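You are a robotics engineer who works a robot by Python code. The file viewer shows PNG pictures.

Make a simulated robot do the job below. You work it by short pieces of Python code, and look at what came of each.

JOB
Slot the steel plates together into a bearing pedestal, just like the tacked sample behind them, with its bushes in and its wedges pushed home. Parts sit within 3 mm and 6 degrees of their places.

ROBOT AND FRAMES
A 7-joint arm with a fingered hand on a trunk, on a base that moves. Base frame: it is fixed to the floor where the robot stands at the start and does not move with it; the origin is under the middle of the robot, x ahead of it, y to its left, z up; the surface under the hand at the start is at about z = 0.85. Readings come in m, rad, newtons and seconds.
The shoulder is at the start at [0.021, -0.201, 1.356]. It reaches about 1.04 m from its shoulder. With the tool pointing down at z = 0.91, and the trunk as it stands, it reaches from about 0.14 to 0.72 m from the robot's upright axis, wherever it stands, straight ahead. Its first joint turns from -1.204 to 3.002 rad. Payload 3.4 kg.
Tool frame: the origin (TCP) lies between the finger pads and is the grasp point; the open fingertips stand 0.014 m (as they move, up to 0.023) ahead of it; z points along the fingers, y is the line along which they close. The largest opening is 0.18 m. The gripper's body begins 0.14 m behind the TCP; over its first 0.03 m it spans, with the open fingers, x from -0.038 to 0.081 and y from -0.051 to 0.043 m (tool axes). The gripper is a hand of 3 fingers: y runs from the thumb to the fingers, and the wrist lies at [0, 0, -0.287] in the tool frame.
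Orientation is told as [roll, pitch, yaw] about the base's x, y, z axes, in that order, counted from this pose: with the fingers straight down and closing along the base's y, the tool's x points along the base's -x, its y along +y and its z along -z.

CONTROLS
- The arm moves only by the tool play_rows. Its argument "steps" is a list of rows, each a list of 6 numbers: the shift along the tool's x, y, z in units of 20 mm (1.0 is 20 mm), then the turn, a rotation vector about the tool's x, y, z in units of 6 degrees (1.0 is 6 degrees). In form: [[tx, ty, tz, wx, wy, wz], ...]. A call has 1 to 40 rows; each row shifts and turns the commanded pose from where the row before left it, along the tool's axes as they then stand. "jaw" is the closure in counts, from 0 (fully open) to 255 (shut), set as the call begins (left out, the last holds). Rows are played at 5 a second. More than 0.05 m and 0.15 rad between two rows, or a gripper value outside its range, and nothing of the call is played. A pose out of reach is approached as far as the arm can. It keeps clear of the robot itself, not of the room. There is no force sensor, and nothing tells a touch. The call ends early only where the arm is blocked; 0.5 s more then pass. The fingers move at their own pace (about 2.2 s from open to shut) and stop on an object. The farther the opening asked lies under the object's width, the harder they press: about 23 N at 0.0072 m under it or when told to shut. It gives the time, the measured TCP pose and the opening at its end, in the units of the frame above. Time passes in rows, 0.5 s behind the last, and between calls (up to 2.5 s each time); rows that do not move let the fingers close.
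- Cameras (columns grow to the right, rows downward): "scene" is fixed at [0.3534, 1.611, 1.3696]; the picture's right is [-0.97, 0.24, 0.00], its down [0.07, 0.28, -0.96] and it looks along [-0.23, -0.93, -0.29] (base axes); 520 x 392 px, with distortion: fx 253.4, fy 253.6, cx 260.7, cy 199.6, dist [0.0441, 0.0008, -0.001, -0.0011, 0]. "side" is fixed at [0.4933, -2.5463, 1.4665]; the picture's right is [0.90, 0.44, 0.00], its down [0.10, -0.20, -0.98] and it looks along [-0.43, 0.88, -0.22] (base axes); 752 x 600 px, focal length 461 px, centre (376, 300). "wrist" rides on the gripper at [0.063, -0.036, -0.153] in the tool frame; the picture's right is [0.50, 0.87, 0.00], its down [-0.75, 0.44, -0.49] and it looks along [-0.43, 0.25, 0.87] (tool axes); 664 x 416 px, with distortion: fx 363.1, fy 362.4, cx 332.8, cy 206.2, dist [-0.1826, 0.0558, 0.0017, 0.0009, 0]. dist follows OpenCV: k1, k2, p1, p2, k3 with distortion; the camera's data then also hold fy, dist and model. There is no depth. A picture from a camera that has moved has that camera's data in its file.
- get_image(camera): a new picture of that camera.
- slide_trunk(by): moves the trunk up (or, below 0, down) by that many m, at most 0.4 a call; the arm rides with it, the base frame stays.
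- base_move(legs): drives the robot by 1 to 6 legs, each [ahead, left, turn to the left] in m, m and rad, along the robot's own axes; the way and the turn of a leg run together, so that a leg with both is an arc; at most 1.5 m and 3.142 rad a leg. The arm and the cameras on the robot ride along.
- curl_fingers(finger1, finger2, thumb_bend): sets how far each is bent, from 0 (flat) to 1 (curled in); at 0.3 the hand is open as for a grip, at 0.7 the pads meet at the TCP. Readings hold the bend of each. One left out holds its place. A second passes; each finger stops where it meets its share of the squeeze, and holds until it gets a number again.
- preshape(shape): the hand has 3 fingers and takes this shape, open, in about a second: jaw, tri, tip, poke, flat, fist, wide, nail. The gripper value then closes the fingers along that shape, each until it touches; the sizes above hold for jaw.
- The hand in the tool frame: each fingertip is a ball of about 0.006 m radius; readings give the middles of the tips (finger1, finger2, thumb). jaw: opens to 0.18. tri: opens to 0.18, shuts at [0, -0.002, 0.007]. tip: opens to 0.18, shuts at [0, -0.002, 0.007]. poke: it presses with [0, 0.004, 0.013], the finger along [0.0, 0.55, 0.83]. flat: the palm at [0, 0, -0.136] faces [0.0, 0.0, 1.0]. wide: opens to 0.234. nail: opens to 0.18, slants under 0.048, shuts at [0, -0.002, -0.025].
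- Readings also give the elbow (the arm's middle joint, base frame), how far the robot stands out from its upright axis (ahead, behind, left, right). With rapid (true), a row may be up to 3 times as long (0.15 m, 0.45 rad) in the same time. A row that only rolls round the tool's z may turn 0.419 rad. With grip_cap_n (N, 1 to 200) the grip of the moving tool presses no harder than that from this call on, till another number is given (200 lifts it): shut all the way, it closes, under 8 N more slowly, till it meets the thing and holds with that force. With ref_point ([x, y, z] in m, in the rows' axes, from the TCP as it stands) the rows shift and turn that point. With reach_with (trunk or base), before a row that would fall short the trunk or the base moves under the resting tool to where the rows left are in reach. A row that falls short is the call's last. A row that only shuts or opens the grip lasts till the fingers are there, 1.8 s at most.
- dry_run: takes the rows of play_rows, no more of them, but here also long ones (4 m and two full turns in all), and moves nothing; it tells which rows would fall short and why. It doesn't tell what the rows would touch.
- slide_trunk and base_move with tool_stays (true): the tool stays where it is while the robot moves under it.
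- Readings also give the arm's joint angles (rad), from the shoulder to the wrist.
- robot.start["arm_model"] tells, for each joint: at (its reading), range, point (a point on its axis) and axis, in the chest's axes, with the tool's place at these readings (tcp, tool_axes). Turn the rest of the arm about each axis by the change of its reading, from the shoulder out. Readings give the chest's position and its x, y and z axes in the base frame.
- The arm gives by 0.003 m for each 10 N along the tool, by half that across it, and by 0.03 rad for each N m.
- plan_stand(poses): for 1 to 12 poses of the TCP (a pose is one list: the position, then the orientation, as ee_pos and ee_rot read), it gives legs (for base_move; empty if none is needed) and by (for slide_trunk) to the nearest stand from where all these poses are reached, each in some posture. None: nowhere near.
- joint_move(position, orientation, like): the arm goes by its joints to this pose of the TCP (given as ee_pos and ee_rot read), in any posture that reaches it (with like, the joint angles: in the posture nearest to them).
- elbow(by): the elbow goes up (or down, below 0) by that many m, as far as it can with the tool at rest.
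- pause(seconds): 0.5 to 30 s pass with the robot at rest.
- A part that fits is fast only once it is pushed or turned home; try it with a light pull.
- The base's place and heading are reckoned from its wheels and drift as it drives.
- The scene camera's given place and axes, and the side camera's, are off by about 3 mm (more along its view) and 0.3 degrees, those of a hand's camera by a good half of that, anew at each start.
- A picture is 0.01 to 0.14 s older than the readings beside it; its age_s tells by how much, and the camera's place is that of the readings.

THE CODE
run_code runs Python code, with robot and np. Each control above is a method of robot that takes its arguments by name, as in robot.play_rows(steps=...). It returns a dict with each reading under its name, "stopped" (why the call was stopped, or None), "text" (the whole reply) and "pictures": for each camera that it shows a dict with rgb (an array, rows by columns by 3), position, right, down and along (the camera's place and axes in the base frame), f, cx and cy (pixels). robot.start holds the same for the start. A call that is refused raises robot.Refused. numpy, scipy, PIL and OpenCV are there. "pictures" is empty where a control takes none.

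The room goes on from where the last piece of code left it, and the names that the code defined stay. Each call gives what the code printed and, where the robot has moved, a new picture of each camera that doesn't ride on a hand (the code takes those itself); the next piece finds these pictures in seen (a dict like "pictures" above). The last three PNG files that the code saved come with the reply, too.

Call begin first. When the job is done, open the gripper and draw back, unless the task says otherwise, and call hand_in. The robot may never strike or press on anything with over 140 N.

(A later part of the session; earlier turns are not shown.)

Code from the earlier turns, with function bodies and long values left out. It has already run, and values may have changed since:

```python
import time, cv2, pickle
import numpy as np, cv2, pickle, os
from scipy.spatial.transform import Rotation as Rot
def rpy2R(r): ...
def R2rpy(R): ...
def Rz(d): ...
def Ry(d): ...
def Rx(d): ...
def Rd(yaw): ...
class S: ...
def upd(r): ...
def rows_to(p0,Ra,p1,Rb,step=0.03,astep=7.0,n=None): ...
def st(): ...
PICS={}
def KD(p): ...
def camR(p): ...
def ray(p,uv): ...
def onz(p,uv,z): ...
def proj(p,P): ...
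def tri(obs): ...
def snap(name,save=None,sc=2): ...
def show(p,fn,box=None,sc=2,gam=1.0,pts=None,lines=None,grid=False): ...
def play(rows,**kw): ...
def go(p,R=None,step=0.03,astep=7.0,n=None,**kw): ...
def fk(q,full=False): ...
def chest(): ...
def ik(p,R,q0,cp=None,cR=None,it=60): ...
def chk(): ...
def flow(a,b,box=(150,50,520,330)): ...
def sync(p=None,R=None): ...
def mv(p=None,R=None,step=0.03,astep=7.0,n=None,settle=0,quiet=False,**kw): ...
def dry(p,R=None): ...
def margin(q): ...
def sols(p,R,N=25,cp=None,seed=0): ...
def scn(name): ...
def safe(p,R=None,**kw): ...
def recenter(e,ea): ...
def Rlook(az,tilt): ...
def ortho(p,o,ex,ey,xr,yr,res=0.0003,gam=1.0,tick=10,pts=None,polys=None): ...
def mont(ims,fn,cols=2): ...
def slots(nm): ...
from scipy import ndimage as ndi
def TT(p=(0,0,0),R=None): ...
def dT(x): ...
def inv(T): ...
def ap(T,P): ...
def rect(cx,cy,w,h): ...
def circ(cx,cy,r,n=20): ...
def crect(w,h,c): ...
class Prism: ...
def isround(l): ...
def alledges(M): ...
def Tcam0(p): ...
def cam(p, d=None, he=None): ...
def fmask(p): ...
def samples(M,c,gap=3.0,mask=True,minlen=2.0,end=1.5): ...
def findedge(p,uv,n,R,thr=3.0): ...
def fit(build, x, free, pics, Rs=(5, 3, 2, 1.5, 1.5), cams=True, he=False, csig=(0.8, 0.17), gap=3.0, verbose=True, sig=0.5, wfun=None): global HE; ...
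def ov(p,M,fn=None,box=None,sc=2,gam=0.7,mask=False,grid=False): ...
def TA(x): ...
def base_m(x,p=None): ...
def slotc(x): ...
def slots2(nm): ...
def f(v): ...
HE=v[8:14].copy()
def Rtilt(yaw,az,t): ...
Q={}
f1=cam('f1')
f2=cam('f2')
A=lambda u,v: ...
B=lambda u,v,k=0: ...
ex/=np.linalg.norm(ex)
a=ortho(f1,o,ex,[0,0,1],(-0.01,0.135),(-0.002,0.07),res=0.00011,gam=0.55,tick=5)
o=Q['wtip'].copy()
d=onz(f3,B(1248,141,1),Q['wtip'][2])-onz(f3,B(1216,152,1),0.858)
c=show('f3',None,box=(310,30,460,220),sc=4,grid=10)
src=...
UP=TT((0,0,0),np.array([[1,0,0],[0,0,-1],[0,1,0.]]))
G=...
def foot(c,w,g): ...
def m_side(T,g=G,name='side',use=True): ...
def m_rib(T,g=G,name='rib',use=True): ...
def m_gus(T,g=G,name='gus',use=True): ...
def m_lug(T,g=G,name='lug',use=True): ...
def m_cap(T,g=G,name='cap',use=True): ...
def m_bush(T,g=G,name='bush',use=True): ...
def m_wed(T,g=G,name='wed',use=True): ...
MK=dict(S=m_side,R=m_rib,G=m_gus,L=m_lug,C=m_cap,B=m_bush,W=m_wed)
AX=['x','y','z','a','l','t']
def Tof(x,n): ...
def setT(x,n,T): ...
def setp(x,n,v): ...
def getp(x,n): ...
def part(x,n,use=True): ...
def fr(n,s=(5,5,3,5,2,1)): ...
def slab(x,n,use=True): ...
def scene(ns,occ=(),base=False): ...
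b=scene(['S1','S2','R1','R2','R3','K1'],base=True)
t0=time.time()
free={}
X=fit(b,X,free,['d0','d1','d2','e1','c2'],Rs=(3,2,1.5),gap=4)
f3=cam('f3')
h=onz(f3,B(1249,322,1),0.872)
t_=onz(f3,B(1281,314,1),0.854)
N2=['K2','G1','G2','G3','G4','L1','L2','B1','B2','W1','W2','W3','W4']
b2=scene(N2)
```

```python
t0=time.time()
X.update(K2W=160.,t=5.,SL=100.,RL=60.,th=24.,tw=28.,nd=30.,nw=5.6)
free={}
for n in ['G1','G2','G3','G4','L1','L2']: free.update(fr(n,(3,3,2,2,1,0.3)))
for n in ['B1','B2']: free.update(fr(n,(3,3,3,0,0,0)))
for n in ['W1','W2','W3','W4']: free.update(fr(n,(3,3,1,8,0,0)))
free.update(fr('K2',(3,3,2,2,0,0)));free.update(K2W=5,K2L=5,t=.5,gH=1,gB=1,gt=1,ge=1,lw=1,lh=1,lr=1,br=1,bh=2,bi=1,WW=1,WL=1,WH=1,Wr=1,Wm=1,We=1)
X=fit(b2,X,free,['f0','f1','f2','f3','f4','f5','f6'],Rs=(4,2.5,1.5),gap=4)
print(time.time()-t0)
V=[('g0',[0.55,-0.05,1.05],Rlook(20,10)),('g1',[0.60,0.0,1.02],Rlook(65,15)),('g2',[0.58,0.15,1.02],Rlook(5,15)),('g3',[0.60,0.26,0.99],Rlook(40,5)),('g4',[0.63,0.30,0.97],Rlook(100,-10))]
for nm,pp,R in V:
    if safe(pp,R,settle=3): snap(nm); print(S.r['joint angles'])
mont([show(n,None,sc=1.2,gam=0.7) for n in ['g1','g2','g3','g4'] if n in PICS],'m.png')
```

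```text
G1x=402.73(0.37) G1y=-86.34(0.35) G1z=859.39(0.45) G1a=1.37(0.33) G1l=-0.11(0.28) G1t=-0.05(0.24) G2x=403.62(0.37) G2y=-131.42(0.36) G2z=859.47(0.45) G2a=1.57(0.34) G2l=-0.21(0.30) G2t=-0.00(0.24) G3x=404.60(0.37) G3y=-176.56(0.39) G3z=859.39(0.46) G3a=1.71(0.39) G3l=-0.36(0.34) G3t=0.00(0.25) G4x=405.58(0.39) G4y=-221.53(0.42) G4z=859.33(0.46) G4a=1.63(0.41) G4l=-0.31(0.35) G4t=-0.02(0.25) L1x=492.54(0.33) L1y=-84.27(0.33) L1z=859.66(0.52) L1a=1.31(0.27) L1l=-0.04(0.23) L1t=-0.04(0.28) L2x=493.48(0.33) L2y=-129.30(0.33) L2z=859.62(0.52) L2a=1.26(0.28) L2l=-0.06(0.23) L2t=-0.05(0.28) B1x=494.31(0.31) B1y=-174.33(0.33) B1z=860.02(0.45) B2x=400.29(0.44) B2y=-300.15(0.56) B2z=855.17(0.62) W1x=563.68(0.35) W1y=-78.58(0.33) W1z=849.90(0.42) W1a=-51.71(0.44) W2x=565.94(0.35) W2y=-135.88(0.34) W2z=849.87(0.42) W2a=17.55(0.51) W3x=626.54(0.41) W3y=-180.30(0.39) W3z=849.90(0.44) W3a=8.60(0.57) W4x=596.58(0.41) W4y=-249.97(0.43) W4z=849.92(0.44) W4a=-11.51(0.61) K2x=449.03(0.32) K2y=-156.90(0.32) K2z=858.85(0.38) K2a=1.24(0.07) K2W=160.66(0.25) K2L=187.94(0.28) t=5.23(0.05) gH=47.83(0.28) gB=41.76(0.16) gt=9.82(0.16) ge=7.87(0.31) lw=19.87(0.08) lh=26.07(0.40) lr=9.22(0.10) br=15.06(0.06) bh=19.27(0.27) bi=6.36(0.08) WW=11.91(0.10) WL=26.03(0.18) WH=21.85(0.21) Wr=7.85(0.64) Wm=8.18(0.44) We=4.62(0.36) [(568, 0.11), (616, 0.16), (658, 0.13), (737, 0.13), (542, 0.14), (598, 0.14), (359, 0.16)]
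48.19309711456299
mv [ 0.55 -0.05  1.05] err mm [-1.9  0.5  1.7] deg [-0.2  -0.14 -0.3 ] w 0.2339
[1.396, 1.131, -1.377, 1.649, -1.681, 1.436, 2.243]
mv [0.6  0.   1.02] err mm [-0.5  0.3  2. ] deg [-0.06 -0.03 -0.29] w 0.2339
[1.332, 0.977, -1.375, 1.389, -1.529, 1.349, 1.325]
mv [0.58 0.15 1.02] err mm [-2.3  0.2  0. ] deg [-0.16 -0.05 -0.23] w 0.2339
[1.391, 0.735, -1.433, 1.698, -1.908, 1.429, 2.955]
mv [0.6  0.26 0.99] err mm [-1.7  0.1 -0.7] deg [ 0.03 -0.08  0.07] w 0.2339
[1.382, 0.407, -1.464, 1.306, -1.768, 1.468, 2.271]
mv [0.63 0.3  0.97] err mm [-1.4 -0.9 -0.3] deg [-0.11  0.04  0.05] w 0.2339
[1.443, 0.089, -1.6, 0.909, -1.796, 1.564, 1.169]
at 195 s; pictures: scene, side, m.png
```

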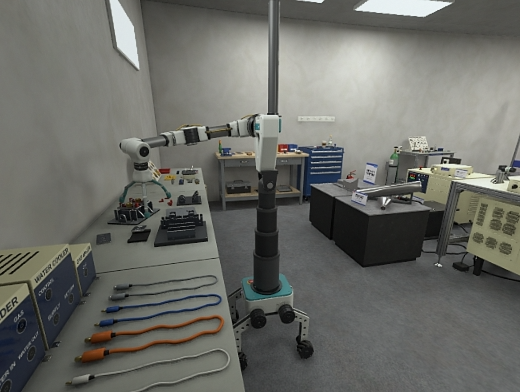

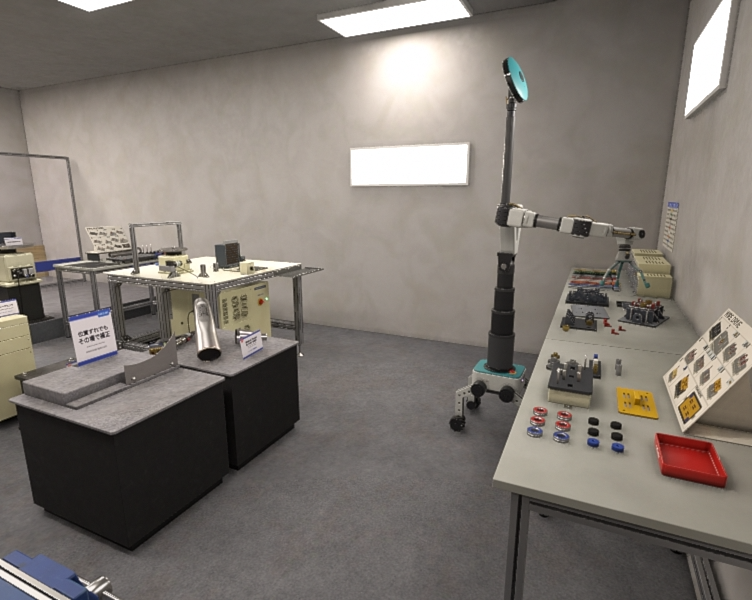

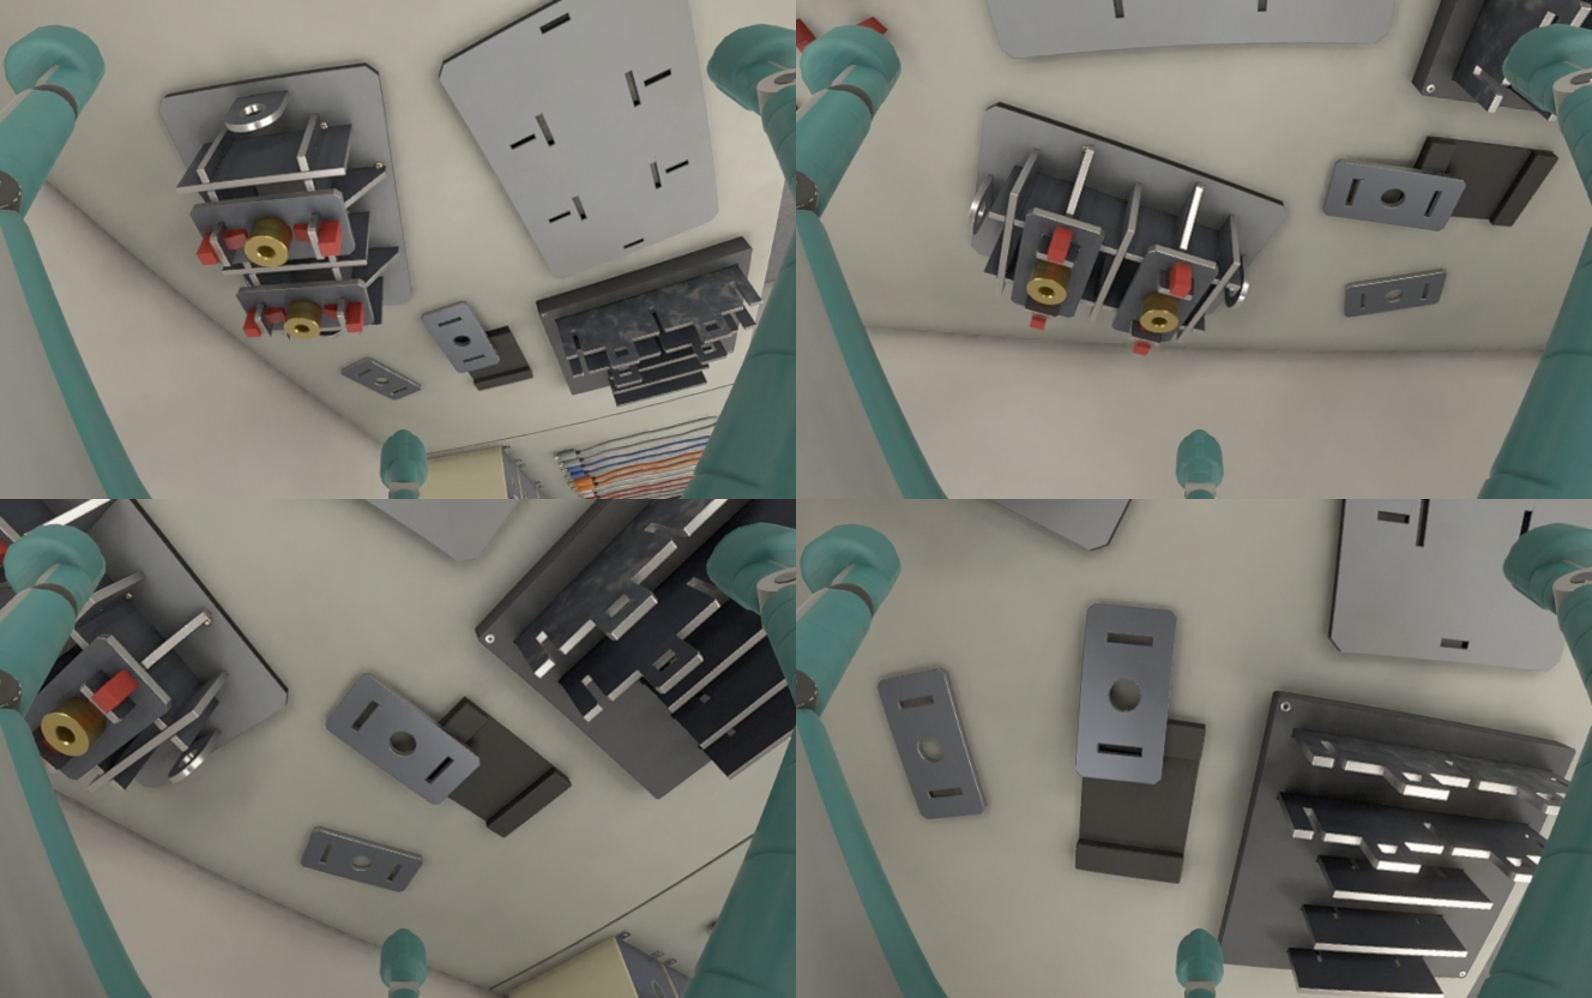

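```python
X.update(t=5.,gH=48.,gB=42.,gt=10.,ge=8.,lw=20.,lh=26.,lr=9.,br=15.,bh=20.,bi=6.2,WW=12.,WL=26.,WH=22.,Wr=8.,Wm=8.,We=4.6,K2W=160.,K2L=188.,K1W=230.,K1L=224.)
g1,g2,g3,g4=[cam(n) for n in ['g1','g2','g3','g4']]
P1,e=tri([(g1,B(266,249)),(g2,B(1046,290,1))]);print(P1,e)
P2,e=tri([(g1,B(302,325)),(g2,B(1159,320,1)),(g3,B(66,735,2))]);print(P2,e)
d=P2-P1;print(np.linalg.norm(d),np.degrees(np.arctan2(d[1],d[0]))-90)
setp(X,'Z',[(P1[0]+P2[0])*500,(P1[1]+P2[1])*500,858,np.degrees(np.arctan2(d[1],d[0]))-90])
X.update(CL=52.,CW=25.,rz=60.,wu=44.,gu2=54.,capz=60.,bshz=65.,wz=65.)
def targets(x,T):
    mm=lambda u,v,w,a:T@TT(np.array([u,v,w])/1000,Rz(a))
    D={}
    for i,s in enumerate((-1,1)):
        D['S%d'%(i+1)]=mm(35*s,0,0,90);D['L%d'%(i+1)]=mm(0,118*s,0,0);D['C%d'%(i+1)]=mm(0,45*s,x['capz'],0);D['B%d'%(i+1)]=mm(0,45*s,x['bshz'],0)
        for j,s2 in enumerate((-1,1)):
            D['G%d'%(2*i+j+1)]=mm(x['gu2']*s,45*s2,0,0 if s>0 else 180)
            D['W%d'%(2*i+j+1)]=mm(x['wu']*s,45*s2,x['wz'],180 if s>0 else 0)
    for i in range(3): D['R%d'%(i+1)]=mm(0,85*(i-1),x['rz'],0)
    return D
def samp(x,p=None):
    T=Tof(x,'Z');M=[Prism([crect(170,260,8)],-8,0,T,'zb',faces=(1,),vert=False)]
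    for n,Tn in targets(x,T).items(): M+=MK[n[0]](Tn,x,n)
    return M
for n,obs in [('C1',[[(g3,B(365,716,2)),(g4,B(1129,639,3)),(g2,B(1353,193,1))],[(g3,B(439,769,2)),(g4,B(1120,750,3)),(g2,B(1433,203,1))]]),('C2',[[(g3,B(326,856,2)),(g4,B(915,702,3)),(g2,B(1363,301,1))],[(g3,B(395,872,2)),(g4,B(945,792,3)),(g2,B(1425,290,1))]])]:
    a,e=tri(obs[0]);b_,e2=tri(obs[1]);d=b_-a;print(n,a,b_,np.linalg.norm(d))
    setp(X,n,[(a[0]+b_[0])*500,(a[1]+b_[1])*500,(a[2]+b_[2])*500-5,np.degrees(np.arctan2(d[1],d[0])),0,-np.degrees(np.arcsin(d[2]/np.linalg.norm(d)))]);print(getp(X,n))
mont([ov('g1',samp(X),box=(120,40,360,300),sc=3.2),ov('g2',samp(X),box=(130,70,420,310),sc=2.8)],'m.png')
ov('g4',scene(['C1','C2'])(X),'a.png',box=(50,70,360,340),sc=3)
```

```text
[0.7227 0.0479 0.9435] [array([-0.1,  0.1]), array([-0. , -0.1])]
[0.754  0.1344 0.9415] [array([-1.2,  1. ]), array([1.4, 0.1]), array([-0.3, -2.7])]
0.09195879831406173 -19.93025388568607
C1 [0.6744 0.2885 0.8604] [0.6695 0.357  0.8707] 0.06948457392419098
[671.9406 322.7293 860.5486  94.03     0.      -8.5776]
C2 [0.8189 0.3523 0.858 ] [0.7988 0.4196 0.8547] 0.07028374905627864
[808.8626 385.9291 851.3498 106.6964   0.       2.7401]
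at 195 s; pictures: m.png, a.png
```

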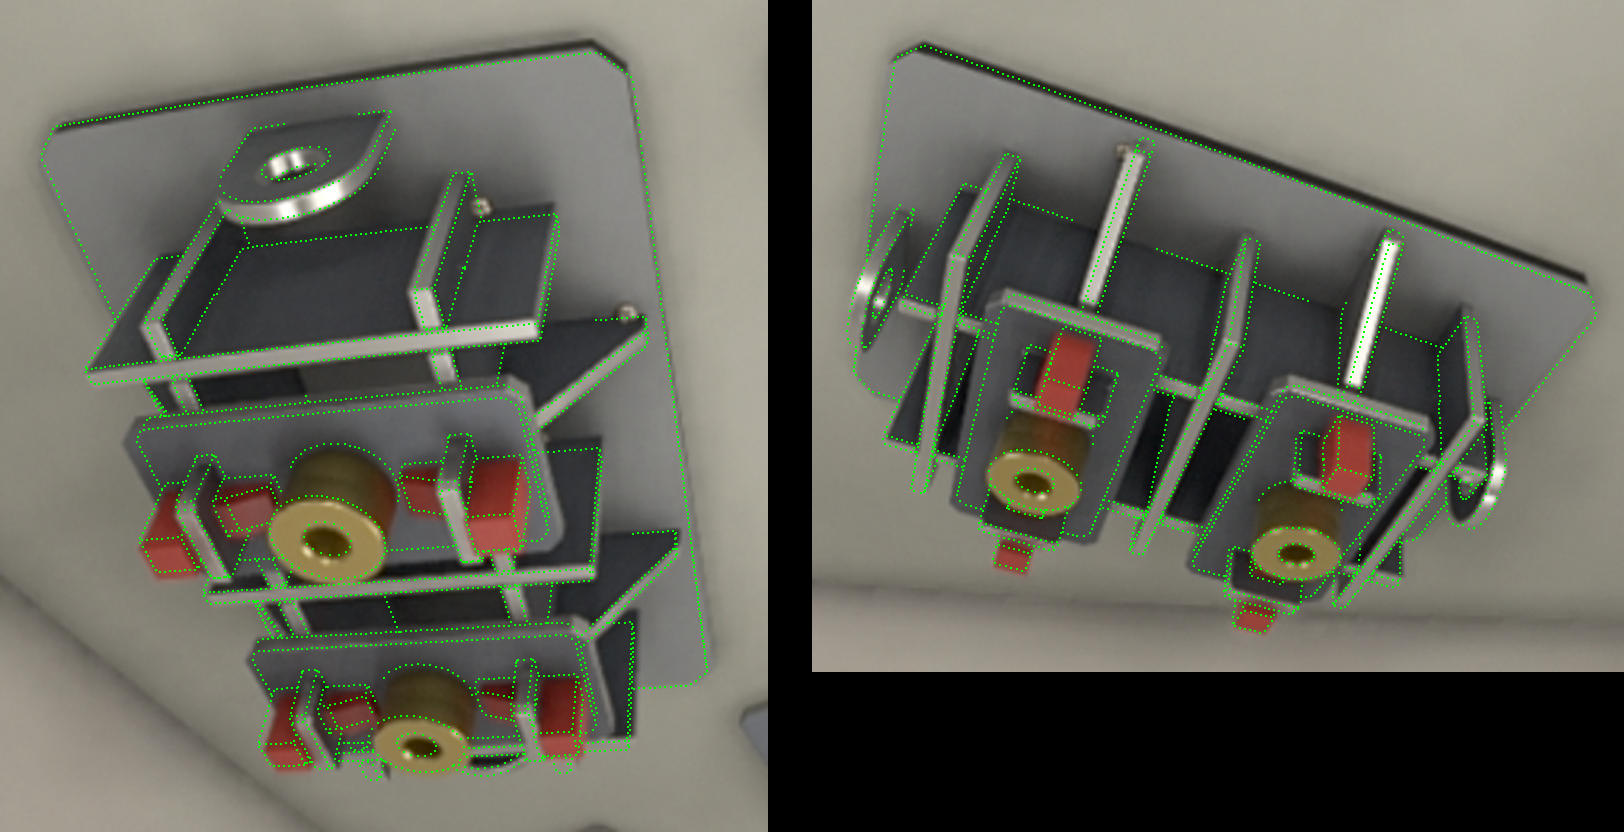

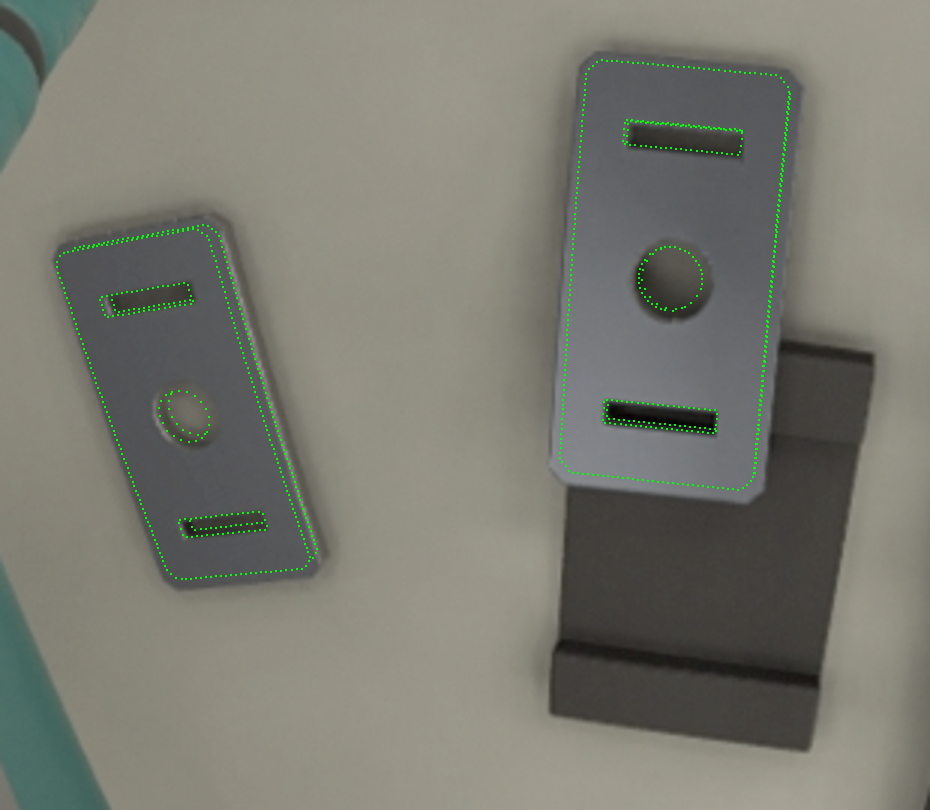

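```python
t0=time.time()
X.update(CL=55.,CW=27.5,chr=10.,cc=4.,C2t=0.,C2z=850.,RH=58.,rd=29.)
free={**fr('C1',(3,3,3,3,3,3)),**fr('C2',(3,3,1,3,0,0)),'CL':2,'CW':2,'chr':1,'cc':1,'ct':1,'cs':.5,'csl':1,'csw':.5}
X=fit(scene(['C1','C2'],['K1'],base=True),X,free,['g2','g3','g4','d1','e1'],Rs=(4,2.5,1.5,1.5),gap=3)
free={**fr('Z',(3,3,3,2,0,0)),'rz':2,'wu':2,'gu2':1,'capz':1,'bshz':2,'wz':1,'RH':3,'gH':1}
X2=fit(lambda x,p:samp(x)+base_m(x),X,free,['g0','g1','g2','g3'],Rs=(3,2,1.5),gap=4)
print(time.time()-t0)
mont([ov('g1',samp(X2),box=(140,100,340,290),sc=4),ov('g3',samp(X2),box=(10,40,250,260),sc=3.3)],'m.png')
```

```text
C1x=672.32(0.18) C1y=323.86(0.23) C1z=859.11(0.30) C1a=93.96(0.12) C1l=-2.14(0.30) C1t=-9.67(0.20) C2x=809.61(0.50) C2y=386.21(0.46) C2z=849.67(0.48) C2a=107.50(0.16) CL=54.88(0.12) CW=27.54(0.08) chr=10.27(0.09) cc=3.91(0.25) ct=6.34(0.13) cs=34.91(0.09) csl=28.14(0.40) csw=6.07(0.12) [(484, 0.18), (459, 0.18), (692, 0.19), (314, 0.25), (594, 0.22)]
Zx=738.20(0.11) Zy=91.45(0.18) Zz=857.50(0.25) Za=-18.72(0.04) rz=59.30(0.12) wu=43.97(0.11) gu2=53.70(0.16) capz=60.25(0.10) bshz=66.18(0.12) wz=66.58(0.14) RH=58.61(0.31) gH=48.16(0.38) [(992, 0.22), (1274, 0.2), (1061, 0.21), (642, 0.19)]
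8.45798635482788
at 195 s; pictures: m.png
```

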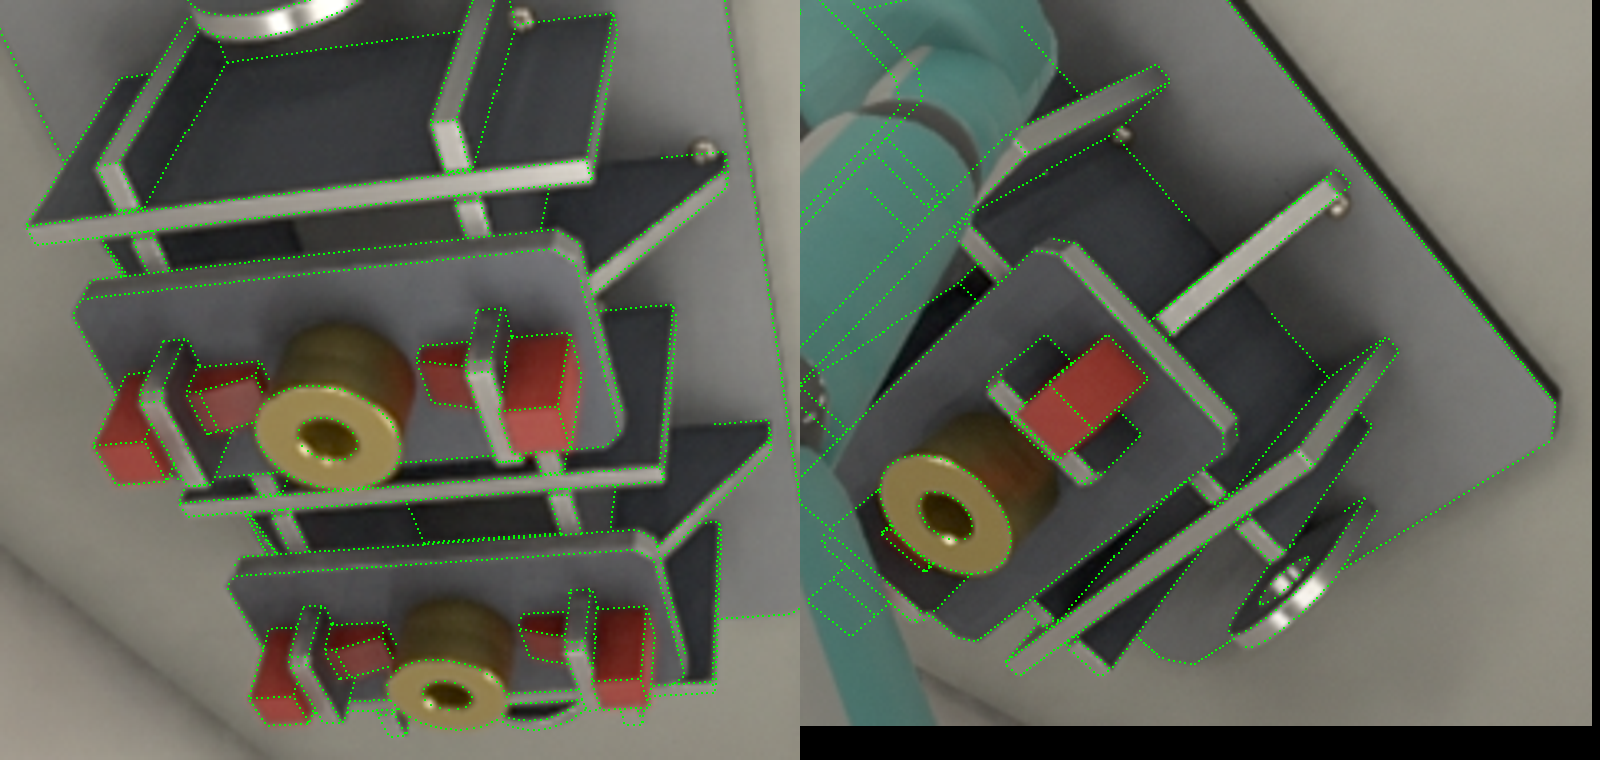

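```python
X.update(CL=55.,CW=27.5,chr=10.3,cc=4.,ct=6.,cs=35.,csl=29.,csw=6.,RH=58.,rd=28.5,rz=59.3,wu=44.,gu2=54.,capz=60.,bshz=66.,wz=66.,bs=10.,bl=5.,w0=5.5,w1=15.5,ww=12.8,BT=8.)
setT(X,'Z',Tof(X2,'Z'))
L=[]
for n,p in PICS.items():
    if p['rgb'].shape[1]==664 and n[0] in 'cdefg':
        T=inv(TT(p['tp'],p['tR']))@Tcam0(p);L.append(T)
pm=np.mean([T[:3,3] for T in L],0);Rm=Rot.from_matrix([T[:3,:3] for T in L]).mean()
print(pm,np.std([T[:3,3] for T in L],0)*1000,np.degrees(np.std([(Rm.inv()*Rot.from_matrix(T[:3,:3])).as_rotvec() for T in L],0)))
print(Rm.as_matrix().T)
TC=TT(pm,Rm.as_matrix())@dT(HE);print(TC)
print(np.std([PICS[n]['d'] for n in PICS if 'd' in PICS[n]],0))
# fingertip check: project reported tips in an old picture
for n,j in [('j230',[[0.0132,0.008,0.0065],[-0.013,0.0064,0.0072],[0.0,-0.0148,0.007]])]:
    p=PICS[n];c=dict(p);c.update(position=TC[:3,3],right=TC[:3,0],down=TC[:3,1],along=TC[:3,2])
    sph=[np.array(t)+0.006*np.array([np.cos(a)*TC[:3,0]+np.sin(a)*TC[:3,1]])[0] for t in j for a in np.arange(24)*np.pi/12]
    show(c,'a.png',box=(250,110,430,260),sc=5,pts=sph,gam=0.7)
pickle.dump((X,HE,TC),open('state.pk','wb'))
```

```text
[ 0.0625 -0.0361 -0.1529] [0.711  0.995  0.8719] [0.0816 0.0824 0.0688]
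[[ 0.4999  0.8661 -0.0001]
 [-0.7538  0.435  -0.4924]
 [-0.4265  0.2462  0.8703]]
[[ 0.4998 -0.754  -0.4263  0.0608]
 [ 0.8661  0.4363  0.2438 -0.0366]
 [ 0.0022 -0.4911  0.8711 -0.1509]
 [ 0.      0.      0.      1.    ]]
[0.492  0.5268 0.5217 0.1085 0.0732 0.0633]
at 195 s; pictures: a.png
```

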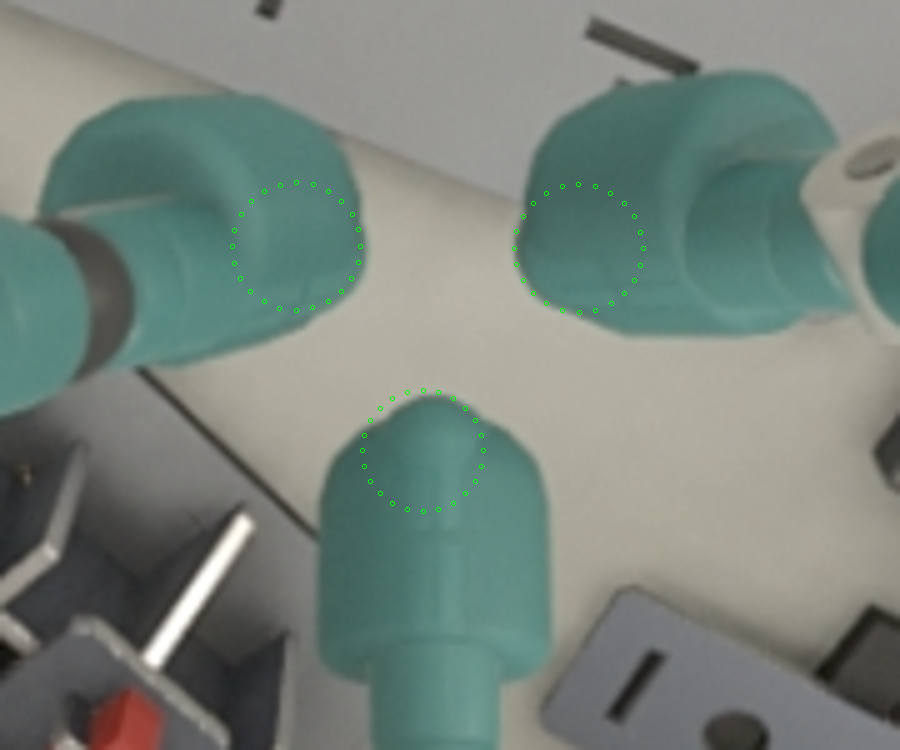

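```python
src='''
def fmask(p):
    if 'fm2' not in p:
        a=p['rgb'].astype(float);m=(a[...,1]>a[...,0]*1.3+4)&(a[...,2]>a[...,0]*1.15+2)&(a[...,1]>a[...,2]*0.99)
        m=ndi.binary_opening(m,iterations=1)
        lab,n=ndi.label(m);sz=ndi.sum(m,lab,np.arange(1,n+1));m=np.isin(lab,1+np.nonzero(sz>150)[0])
        m0=ndi.binary_dilation(ndi.binary_fill_holes(m),iterations=3)
        m=ndi.binary_closing(np.pad(m,14,'edge'),iterations=12)[14:-14,14:-14]
        m=ndi.binary_dilation(m,iterations=5)
        m[100:245,280:392]=False
        m|=m0
        for v in range(150,m.shape[0]):
            xs=np.nonzero(m[v,:200])[0]
            if len(xs) and xs[0]<160: m[v,max(0,xs[0]-75):xs[0]]=True
            xs=np.nonzero(m[v,470:])[0]
            if len(xs): m[v,470+xs[-1]:470+xs[-1]+30]=True
        p['fm2']=m
    return p['fm2']
def _pad():
    P=[]
    prof=[(-6,0),(-6,.3),(-5,.55),(-3.3,.75),(-1,.92),(1.5,1),(5,1),(9,1),(13,1),(17,1),(19.5,.8)]
    for s_,k in prof:
        for a in np.arange(20)*np.pi/10:P.append((s_,2.85+10*k*np.cos(a),11*k*np.sin(a)))
    for a in np.arange(12)*np.pi/6:
        for b in np.linspace(-1.3,1.3,7):P.append((6*np.sin(b),6*np.cos(b)*np.cos(a),6*np.cos(b)*np.sin(a)))
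    for s_ in np.arange(22,90,5):
        for a in np.arange(10)*np.pi/5:P.append((s_,0.5+7*np.cos(a),7*np.sin(a)))
    return np.array(P)
PAD=_pad()
def hand(rs):
    out=[]
    for r,ph in zip(np.ones(3)*rs,(30,150,-90)):
        th=np.radians(33-(r-15)*0.3);u=r+PAD[:,0]*np.sin(th)+PAD[:,1]*np.cos(th);w=PAD[:,0]*np.cos(th)-PAD[:,1]*np.sin(th)
        c,s_=np.cos(np.radians(ph)),np.sin(np.radians(ph))
        out.append(np.c_[u*c-PAD[:,2]*s_,u*s_+PAD[:,2]*c,7-w]/1000)
    return out
def sdist(m,P):
    Q=ap(inv(m.T),P);e=m.B-m.A;w=Q[:,None,:2]-m.A[None]
    t=np.clip((w*e).sum(2)/((e*e).sum(1)+1e-18),0,1);d=np.linalg.norm(w-t[...,None]*e,axis=2).min(1)
    d=np.where(m.inside(Q[:,:2]),-d,d);dz=np.maximum(m.z0-Q[:,2],Q[:,2]-m.z1)
    return np.where((d<0)&(dz<0),np.maximum(d,dz),np.hypot(np.maximum(d,0),np.maximum(dz,0)))
def clear(T,rs,M,lim=6):
    out={}
    for f,P in zip(('f1','f2','th'),hand(rs)):
        W=ap(T,P)
        if (W[:,2].min()-0.85)*1000<lim: out[f+':table']=round((W[:,2].min()-0.85)*1000,1)
        for m in M:
            d=sdist(m,W).min()*1000
            if d<lim: out[f+':'+m.name]=round(min(d,out.get(f+':'+m.name,99)),1)
    return {k:float(v) for k,v in out.items()}
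def r2j(r): return int(round(np.interp(r,[4,11.7,15,25.5,33,41.2,96],[255,240,230,200,180,160,0])))
def Tt(p):
    if isinstance(p,str):p=PICS[p]
    return cam(p)['T']@inv(TC)
def TCmd(): return TT(S.cp,S.cR)
def mvT(T,**kw): return mv(T[:3,3],T[:3,:3],**kw)
def pd(T,ref=None):
    if ref is not None:T=inv(ref)@T
    return np.r_[T[:3,3]*1000,np.degrees(Rot.from_matrix(T[:3,:3]).as_rotvec())].round(2)
CNT=[0]
def pic():
    CNT[0]+=1;n='p%03d'%CNT[0];p=snap(n)
    # prior: mean of the two independent pose readings
    T1=cam(p,np.zeros(6))['T']@inv(TC);p['d']=np.zeros(6);p['cmd']=TCmd();p['tips']=np.array(S.r['fingertips']);S.pic=n
    return n
def tips(): return (np.array(S.r['fingertips'])*1000).round(1).tolist()
'''
open('h7.py','w').write(src); exec(src)
X['bz']
ALL=['K1','K2','S1','S2','R1','R2','R3','G1','G2','G3','G4','L1','L2','B1','B2','W1','W2','W3','W4','C1','C2']
def graspT(Tp,x,z,flip=False,yo=4.7):
    # tool pose for gripping an upright plate: contact at part-local (x,z) mm
    R=Rd(180 if flip else 0)
    return Tp@TT(np.array([x,0,z])/1000,R)@TT(np.array([0,yo,-7])/1000)
M=scene(ALL,base=True)(X)
for z in (37,35,14):
    print(z,clear(graspT(Tof(X,'L1'),0,z),13.2,M),clear(graspT(Tof(X,'L1'),0,z),20,M))
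print(clear(graspT(Tof(X,'G1'),1,17),13.2,M),clear(graspT(Tof(X,'G2'),1,17),20,M))
mv([0.56,0.2,1.03],Rd(30),quiet=True)
mv([0.5,-0.05,1.0],Rd(1.3),quiet=True,jaw=215) if False else None
upd(robot.preshape(shape='jaw'))
mv([0.5,-0.02,1.0],Rd(1.3),quiet=True,jaw=215)
Tg=graspT(TT(Tof(X,'L1')[:3,3],Rz(1.3)),0,37)
mvT(TT((0,0,0.03))@Tg,settle=4)
n=pic();X=fit(scene(['L1','L2','K2','G1','W1','W2'],['B1'],base=True),X,{},[n],Rs=(3,2,1.5))
print('tool vs cmd',pd(Tt(n),TCmd()),tips())
ov(n,scene(['L1','L2','K2'],base=True)(X),'a.png',sc=2)
```

```text
37 {'f1:L1': 0.2, 'f2:L1': 0.2, 'th:L1': 0.1} {'f1:L1': 4.4, 'f2:L1': 4.4}
35 {'f1:L1': 0.2, 'f2:L1': 0.2, 'th:L1': 0.1} {'f1:L1': 4.0, 'f2:L1': 4.0}
14 {'f1:L1': 0.1, 'f2:L1': 0.1, 'th:L1': 0.1, 'th:L2': 3.6} {'f1:L1': 3.6, 'f2:L1': 3.6, 'th:L2': -0.0}
{'f1:G1': 0.2, 'f2:G1': 0.2, 'th:G1': 0.1} {'f1:G2': 4.3, 'f2:G2': 4.0, 'th:G3': 2.8}
mv [ 0.4924 -0.0796  0.9337] err mm [-1.8 -1.7 -2. ] deg [-0.11 -0.06  0.19] w 0.0275
 [(635, 0.16)]
tool vs cmd [ 2.33 -1.01  1.23  0.11 -0.25 -0.1 ] [[18.9, 10.1, 6.9], [-17.2, 9.6, 6.9], [0.0, -21.0, 6.9]]
at 201 s; pictures: scene, side, a.png
```

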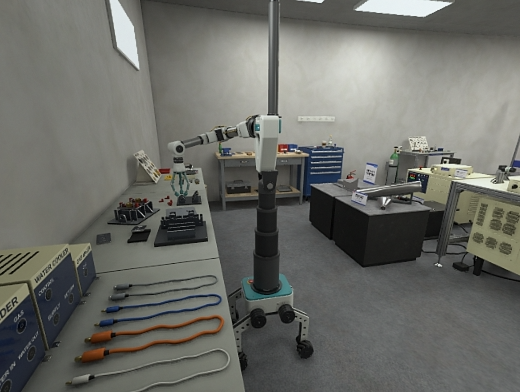

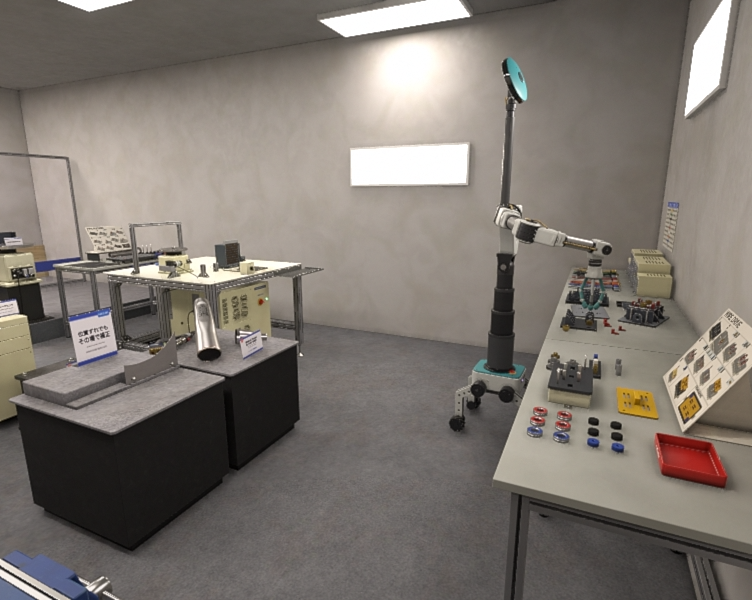

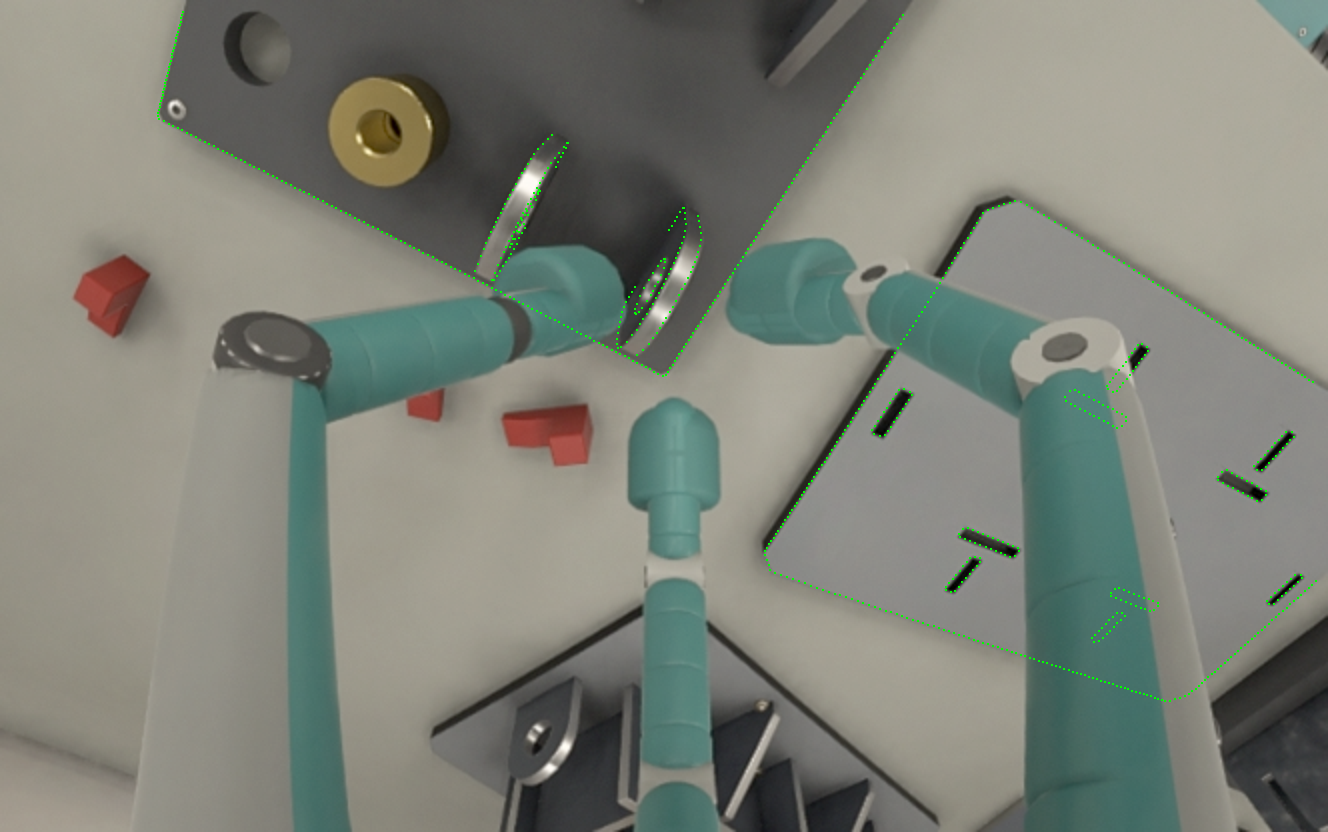

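```python
def look(ns=(),occ=(),base=True,free=None,Rs=(3,2,1.5),dosync=True,verbose=False,gap=3.0):
    global X
    n=pic();X=fit(scene(ns,occ,base),X,free or {},[n],Rs=Rs,verbose=verbose,gap=gap)
    T=Tt(n);S.dev=pd(T,TCmd())
    if dosync: sync(T[:3,3],T[:3,:3])
    return n
REF2=['K2','L2','G1','G2','G3','G4','W1','W2','W3','W4']
look(['L1']+REF2,['B1']);print(S.dev)
mvT(TT((0,0,0.012))@Tg,step=0.008,settle=3)
look(['L1']+REF2,['B1']);print(S.dev)
mvT(Tg,step=0.004,settle=3)
n0=look(['L1']+REF2,['B1']);print(S.dev,S.stats)
mvT(Tg,settle=2)
n0=look(['L1']+REF2,['B1']);print(S.dev,pd(TCmd(),Tg))
mv(jaw=255,grip_cap_n=15,settle=8);print(tips(),S.r['bend']);print(S.r['text'])
print(getp(X,'L1'))
n1=look(['L1']+REF2,['B1'],free=fr('L1',(1,1,1,2,2,2)),verbose=True);print(S.dev)
mont([ov(n0,scene(['L1'])(X),box=(260,90,420,240),sc=5),ov(n1,scene(['L1'])(X),box=(260,90,420,240),sc=5)],'m.png')
```

```text
[ 2.23 -0.99  1.26  0.11 -0.2  -0.11]
mv [ 0.4924 -0.0796  0.9157] err mm [1.5 0.2 1.7] deg [-0.11 -0.06  0.19] w 0.0275
[-0.7   0.14 -1.22  0.11 -0.22 -0.12]
mv [ 0.4924 -0.0796  0.9037] err mm [ 0.2  1.2 -0.3] deg [ 0.05  0.52 -0.5 ] w 0.0275
[-0.51  0.49  0.16 -0.11  0.33  0.39] [(720, 0.19)]
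mv [ 0.4924 -0.0796  0.9037] err mm [-0.   0.3 -0.2] deg [0.   0.   0.08] w 0.0275
[ 0.42 -0.41 -0.54 -0.02 -0.14 -0.12] [ 0.42 -0.41 -0.54 -0.02 -0.14 -0.12]
mv [ 0.492  -0.08    0.9042] err mm [ 0.3  0.7 -0.9] deg [-0.03  0.14 -0.05] w 0.0066
[[4.6, 4.1, 6.0], [-3.9, 4.2, 6.3], [0.7, -8.4, 6.3]] [0.7, 0.7, 0.68]
clock: 207.3
ee_pos: [0.4923, -0.0793, 0.9033]
ee_rot: [0.0, 0.0, 0.024]
grip_width: 0.0066
shape: jaw
bend: [0.7, 0.7, 0.68]
fingertips: [[0.0046, 0.0041, 0.006], [-0.0039, 0.0042, 0.0063], [0.0007, -0.0084, 0.0063]]
joint angles: [1.248, 1.119, -1.539, 1.569, -1.723, 1.311, 2.0]
elbow: [0.1984, -0.2519, 1.2912]
joints allow a turn about the tool's z of: [1.047, -4.887]
trunk travel left (down, up): [-0.463, 0.079]
robot x, y, heading: [-0.0016, 0.2803, -0.014]
stands out: [0.582, 0.27, 0.261, 0.61]
chest position: [0.0023, 0.2765, 1.3538]
chest axes: [[0.9998, -0.0162, -0.0062], [0.0162, 0.9999, 0.0057], [0.0061, -0.0058, 1.0]]
[492.5366 -84.2739 859.6613   1.3106  -0.0411  -0.037 ]
L1x=492.01(0.71) L1y=-83.90(0.66) L1z=859.55(0.98) L1a=0.08(1.54) L1l=0.24(0.90) L1t=-0.80(1.73) [(686, 0.17)]
[-0.01  0.09  0.35  0.02 -0.03  0.01]
at 207 s; pictures: scene, side, m.png
```

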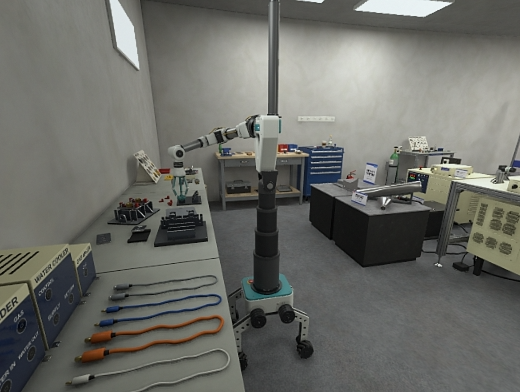

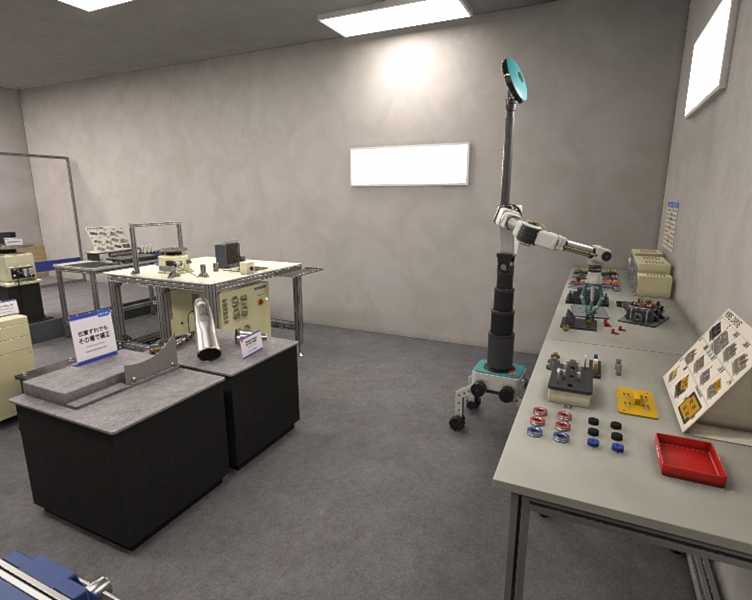

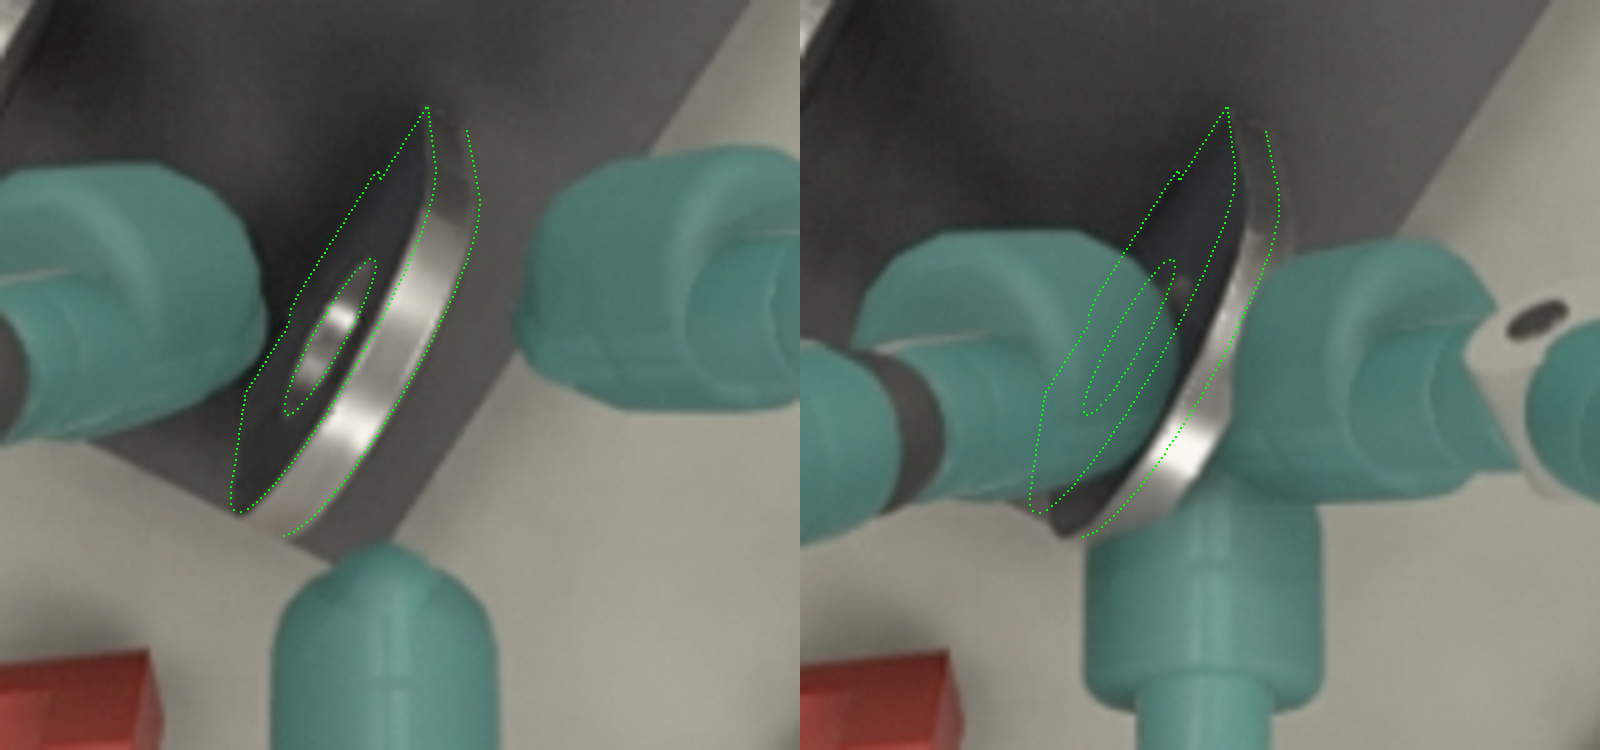

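```python
L1_0=TT(np.array([492.54,-84.27,859.66])/1000,Rz(1.3))
ims=[]
for yo in (2.0,-0.5):
    mv(jaw=208,settle=6,quiet=True)
    setT(X,'L1',L1_0)
    Tg=graspT(L1_0,0,38,yo=yo)
    look(REF2,['B1','L1']);mvT(Tg,settle=3,quiet=True)
    n0=look(['L1']+REF2,['B1'],free=fr('L1',(1,1,.3,2,2,.3)),verbose=True);print(pd(TCmd(),Tg))
    mv(jaw=255,grip_cap_n=15,settle=8,quiet=True);print(yo,tips(),S.r['bend'],S.r['grip_width'])
    n1=look(['L1']+REF2,['B1'],free=fr('L1',(1,1,.3,2,2,.3)),verbose=True,Rs=(4,3,2,1.5),gap=2);print(S.dev)
    ims.append(ov(n1,scene(['L1'])(X),box=(260,90,420,240),sc=5,mask=True))
mont(ims,'m.png')
```

```text
L1x=492.56(0.37) L1y=-83.62(0.28) L1z=859.66(0.30) L1a=1.44(0.46) L1l=-0.17(0.41) L1t=-0.01(0.30) [(707, 0.18)]
[-0.41  0.47 -0.04 -0.03 -0.12 -0.11]
2.0 [[2.7, 3.8, 5.7], [-4.2, 3.4, 7.2], [0.0, -9.0, 6.0]] [0.71, 0.7, 0.68] 0.006
L1x=492.76(0.48) L1y=-84.11(0.46) L1z=859.66(0.30) L1a=1.21(0.58) L1l=0.32(0.64) L1t=-0.01(0.30) [(1009, 0.16)]
[ 0.08 -0.07  0.27  0.   -0.05 -0.  ]
L1x=492.53(0.33) L1y=-84.68(0.26) L1z=859.64(0.29) L1a=1.46(0.43) L1l=-0.06(0.39) L1t=-0.02(0.29) [(694, 0.16)]
[ 0.06  0.01 -0.52 -0.01 -0.14 -0.09]
-0.5 [[3.4, 3.8, 7.0], [-4.9, 3.3, 5.7], [0.3, -8.1, 6.6]] [0.71, 0.7, 0.68] 0.0059
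L1x=493.11(0.43) L1y=-84.80(0.34) L1z=859.64(0.30) L1a=1.40(0.49) L1l=1.87(0.49) L1t=-0.00(0.30) [(1030, 0.15)]
[ 0.12  0.19  0.24 -0.02 -0.06 -0.02]
at 220 s; pictures: scene, side, m.png
```

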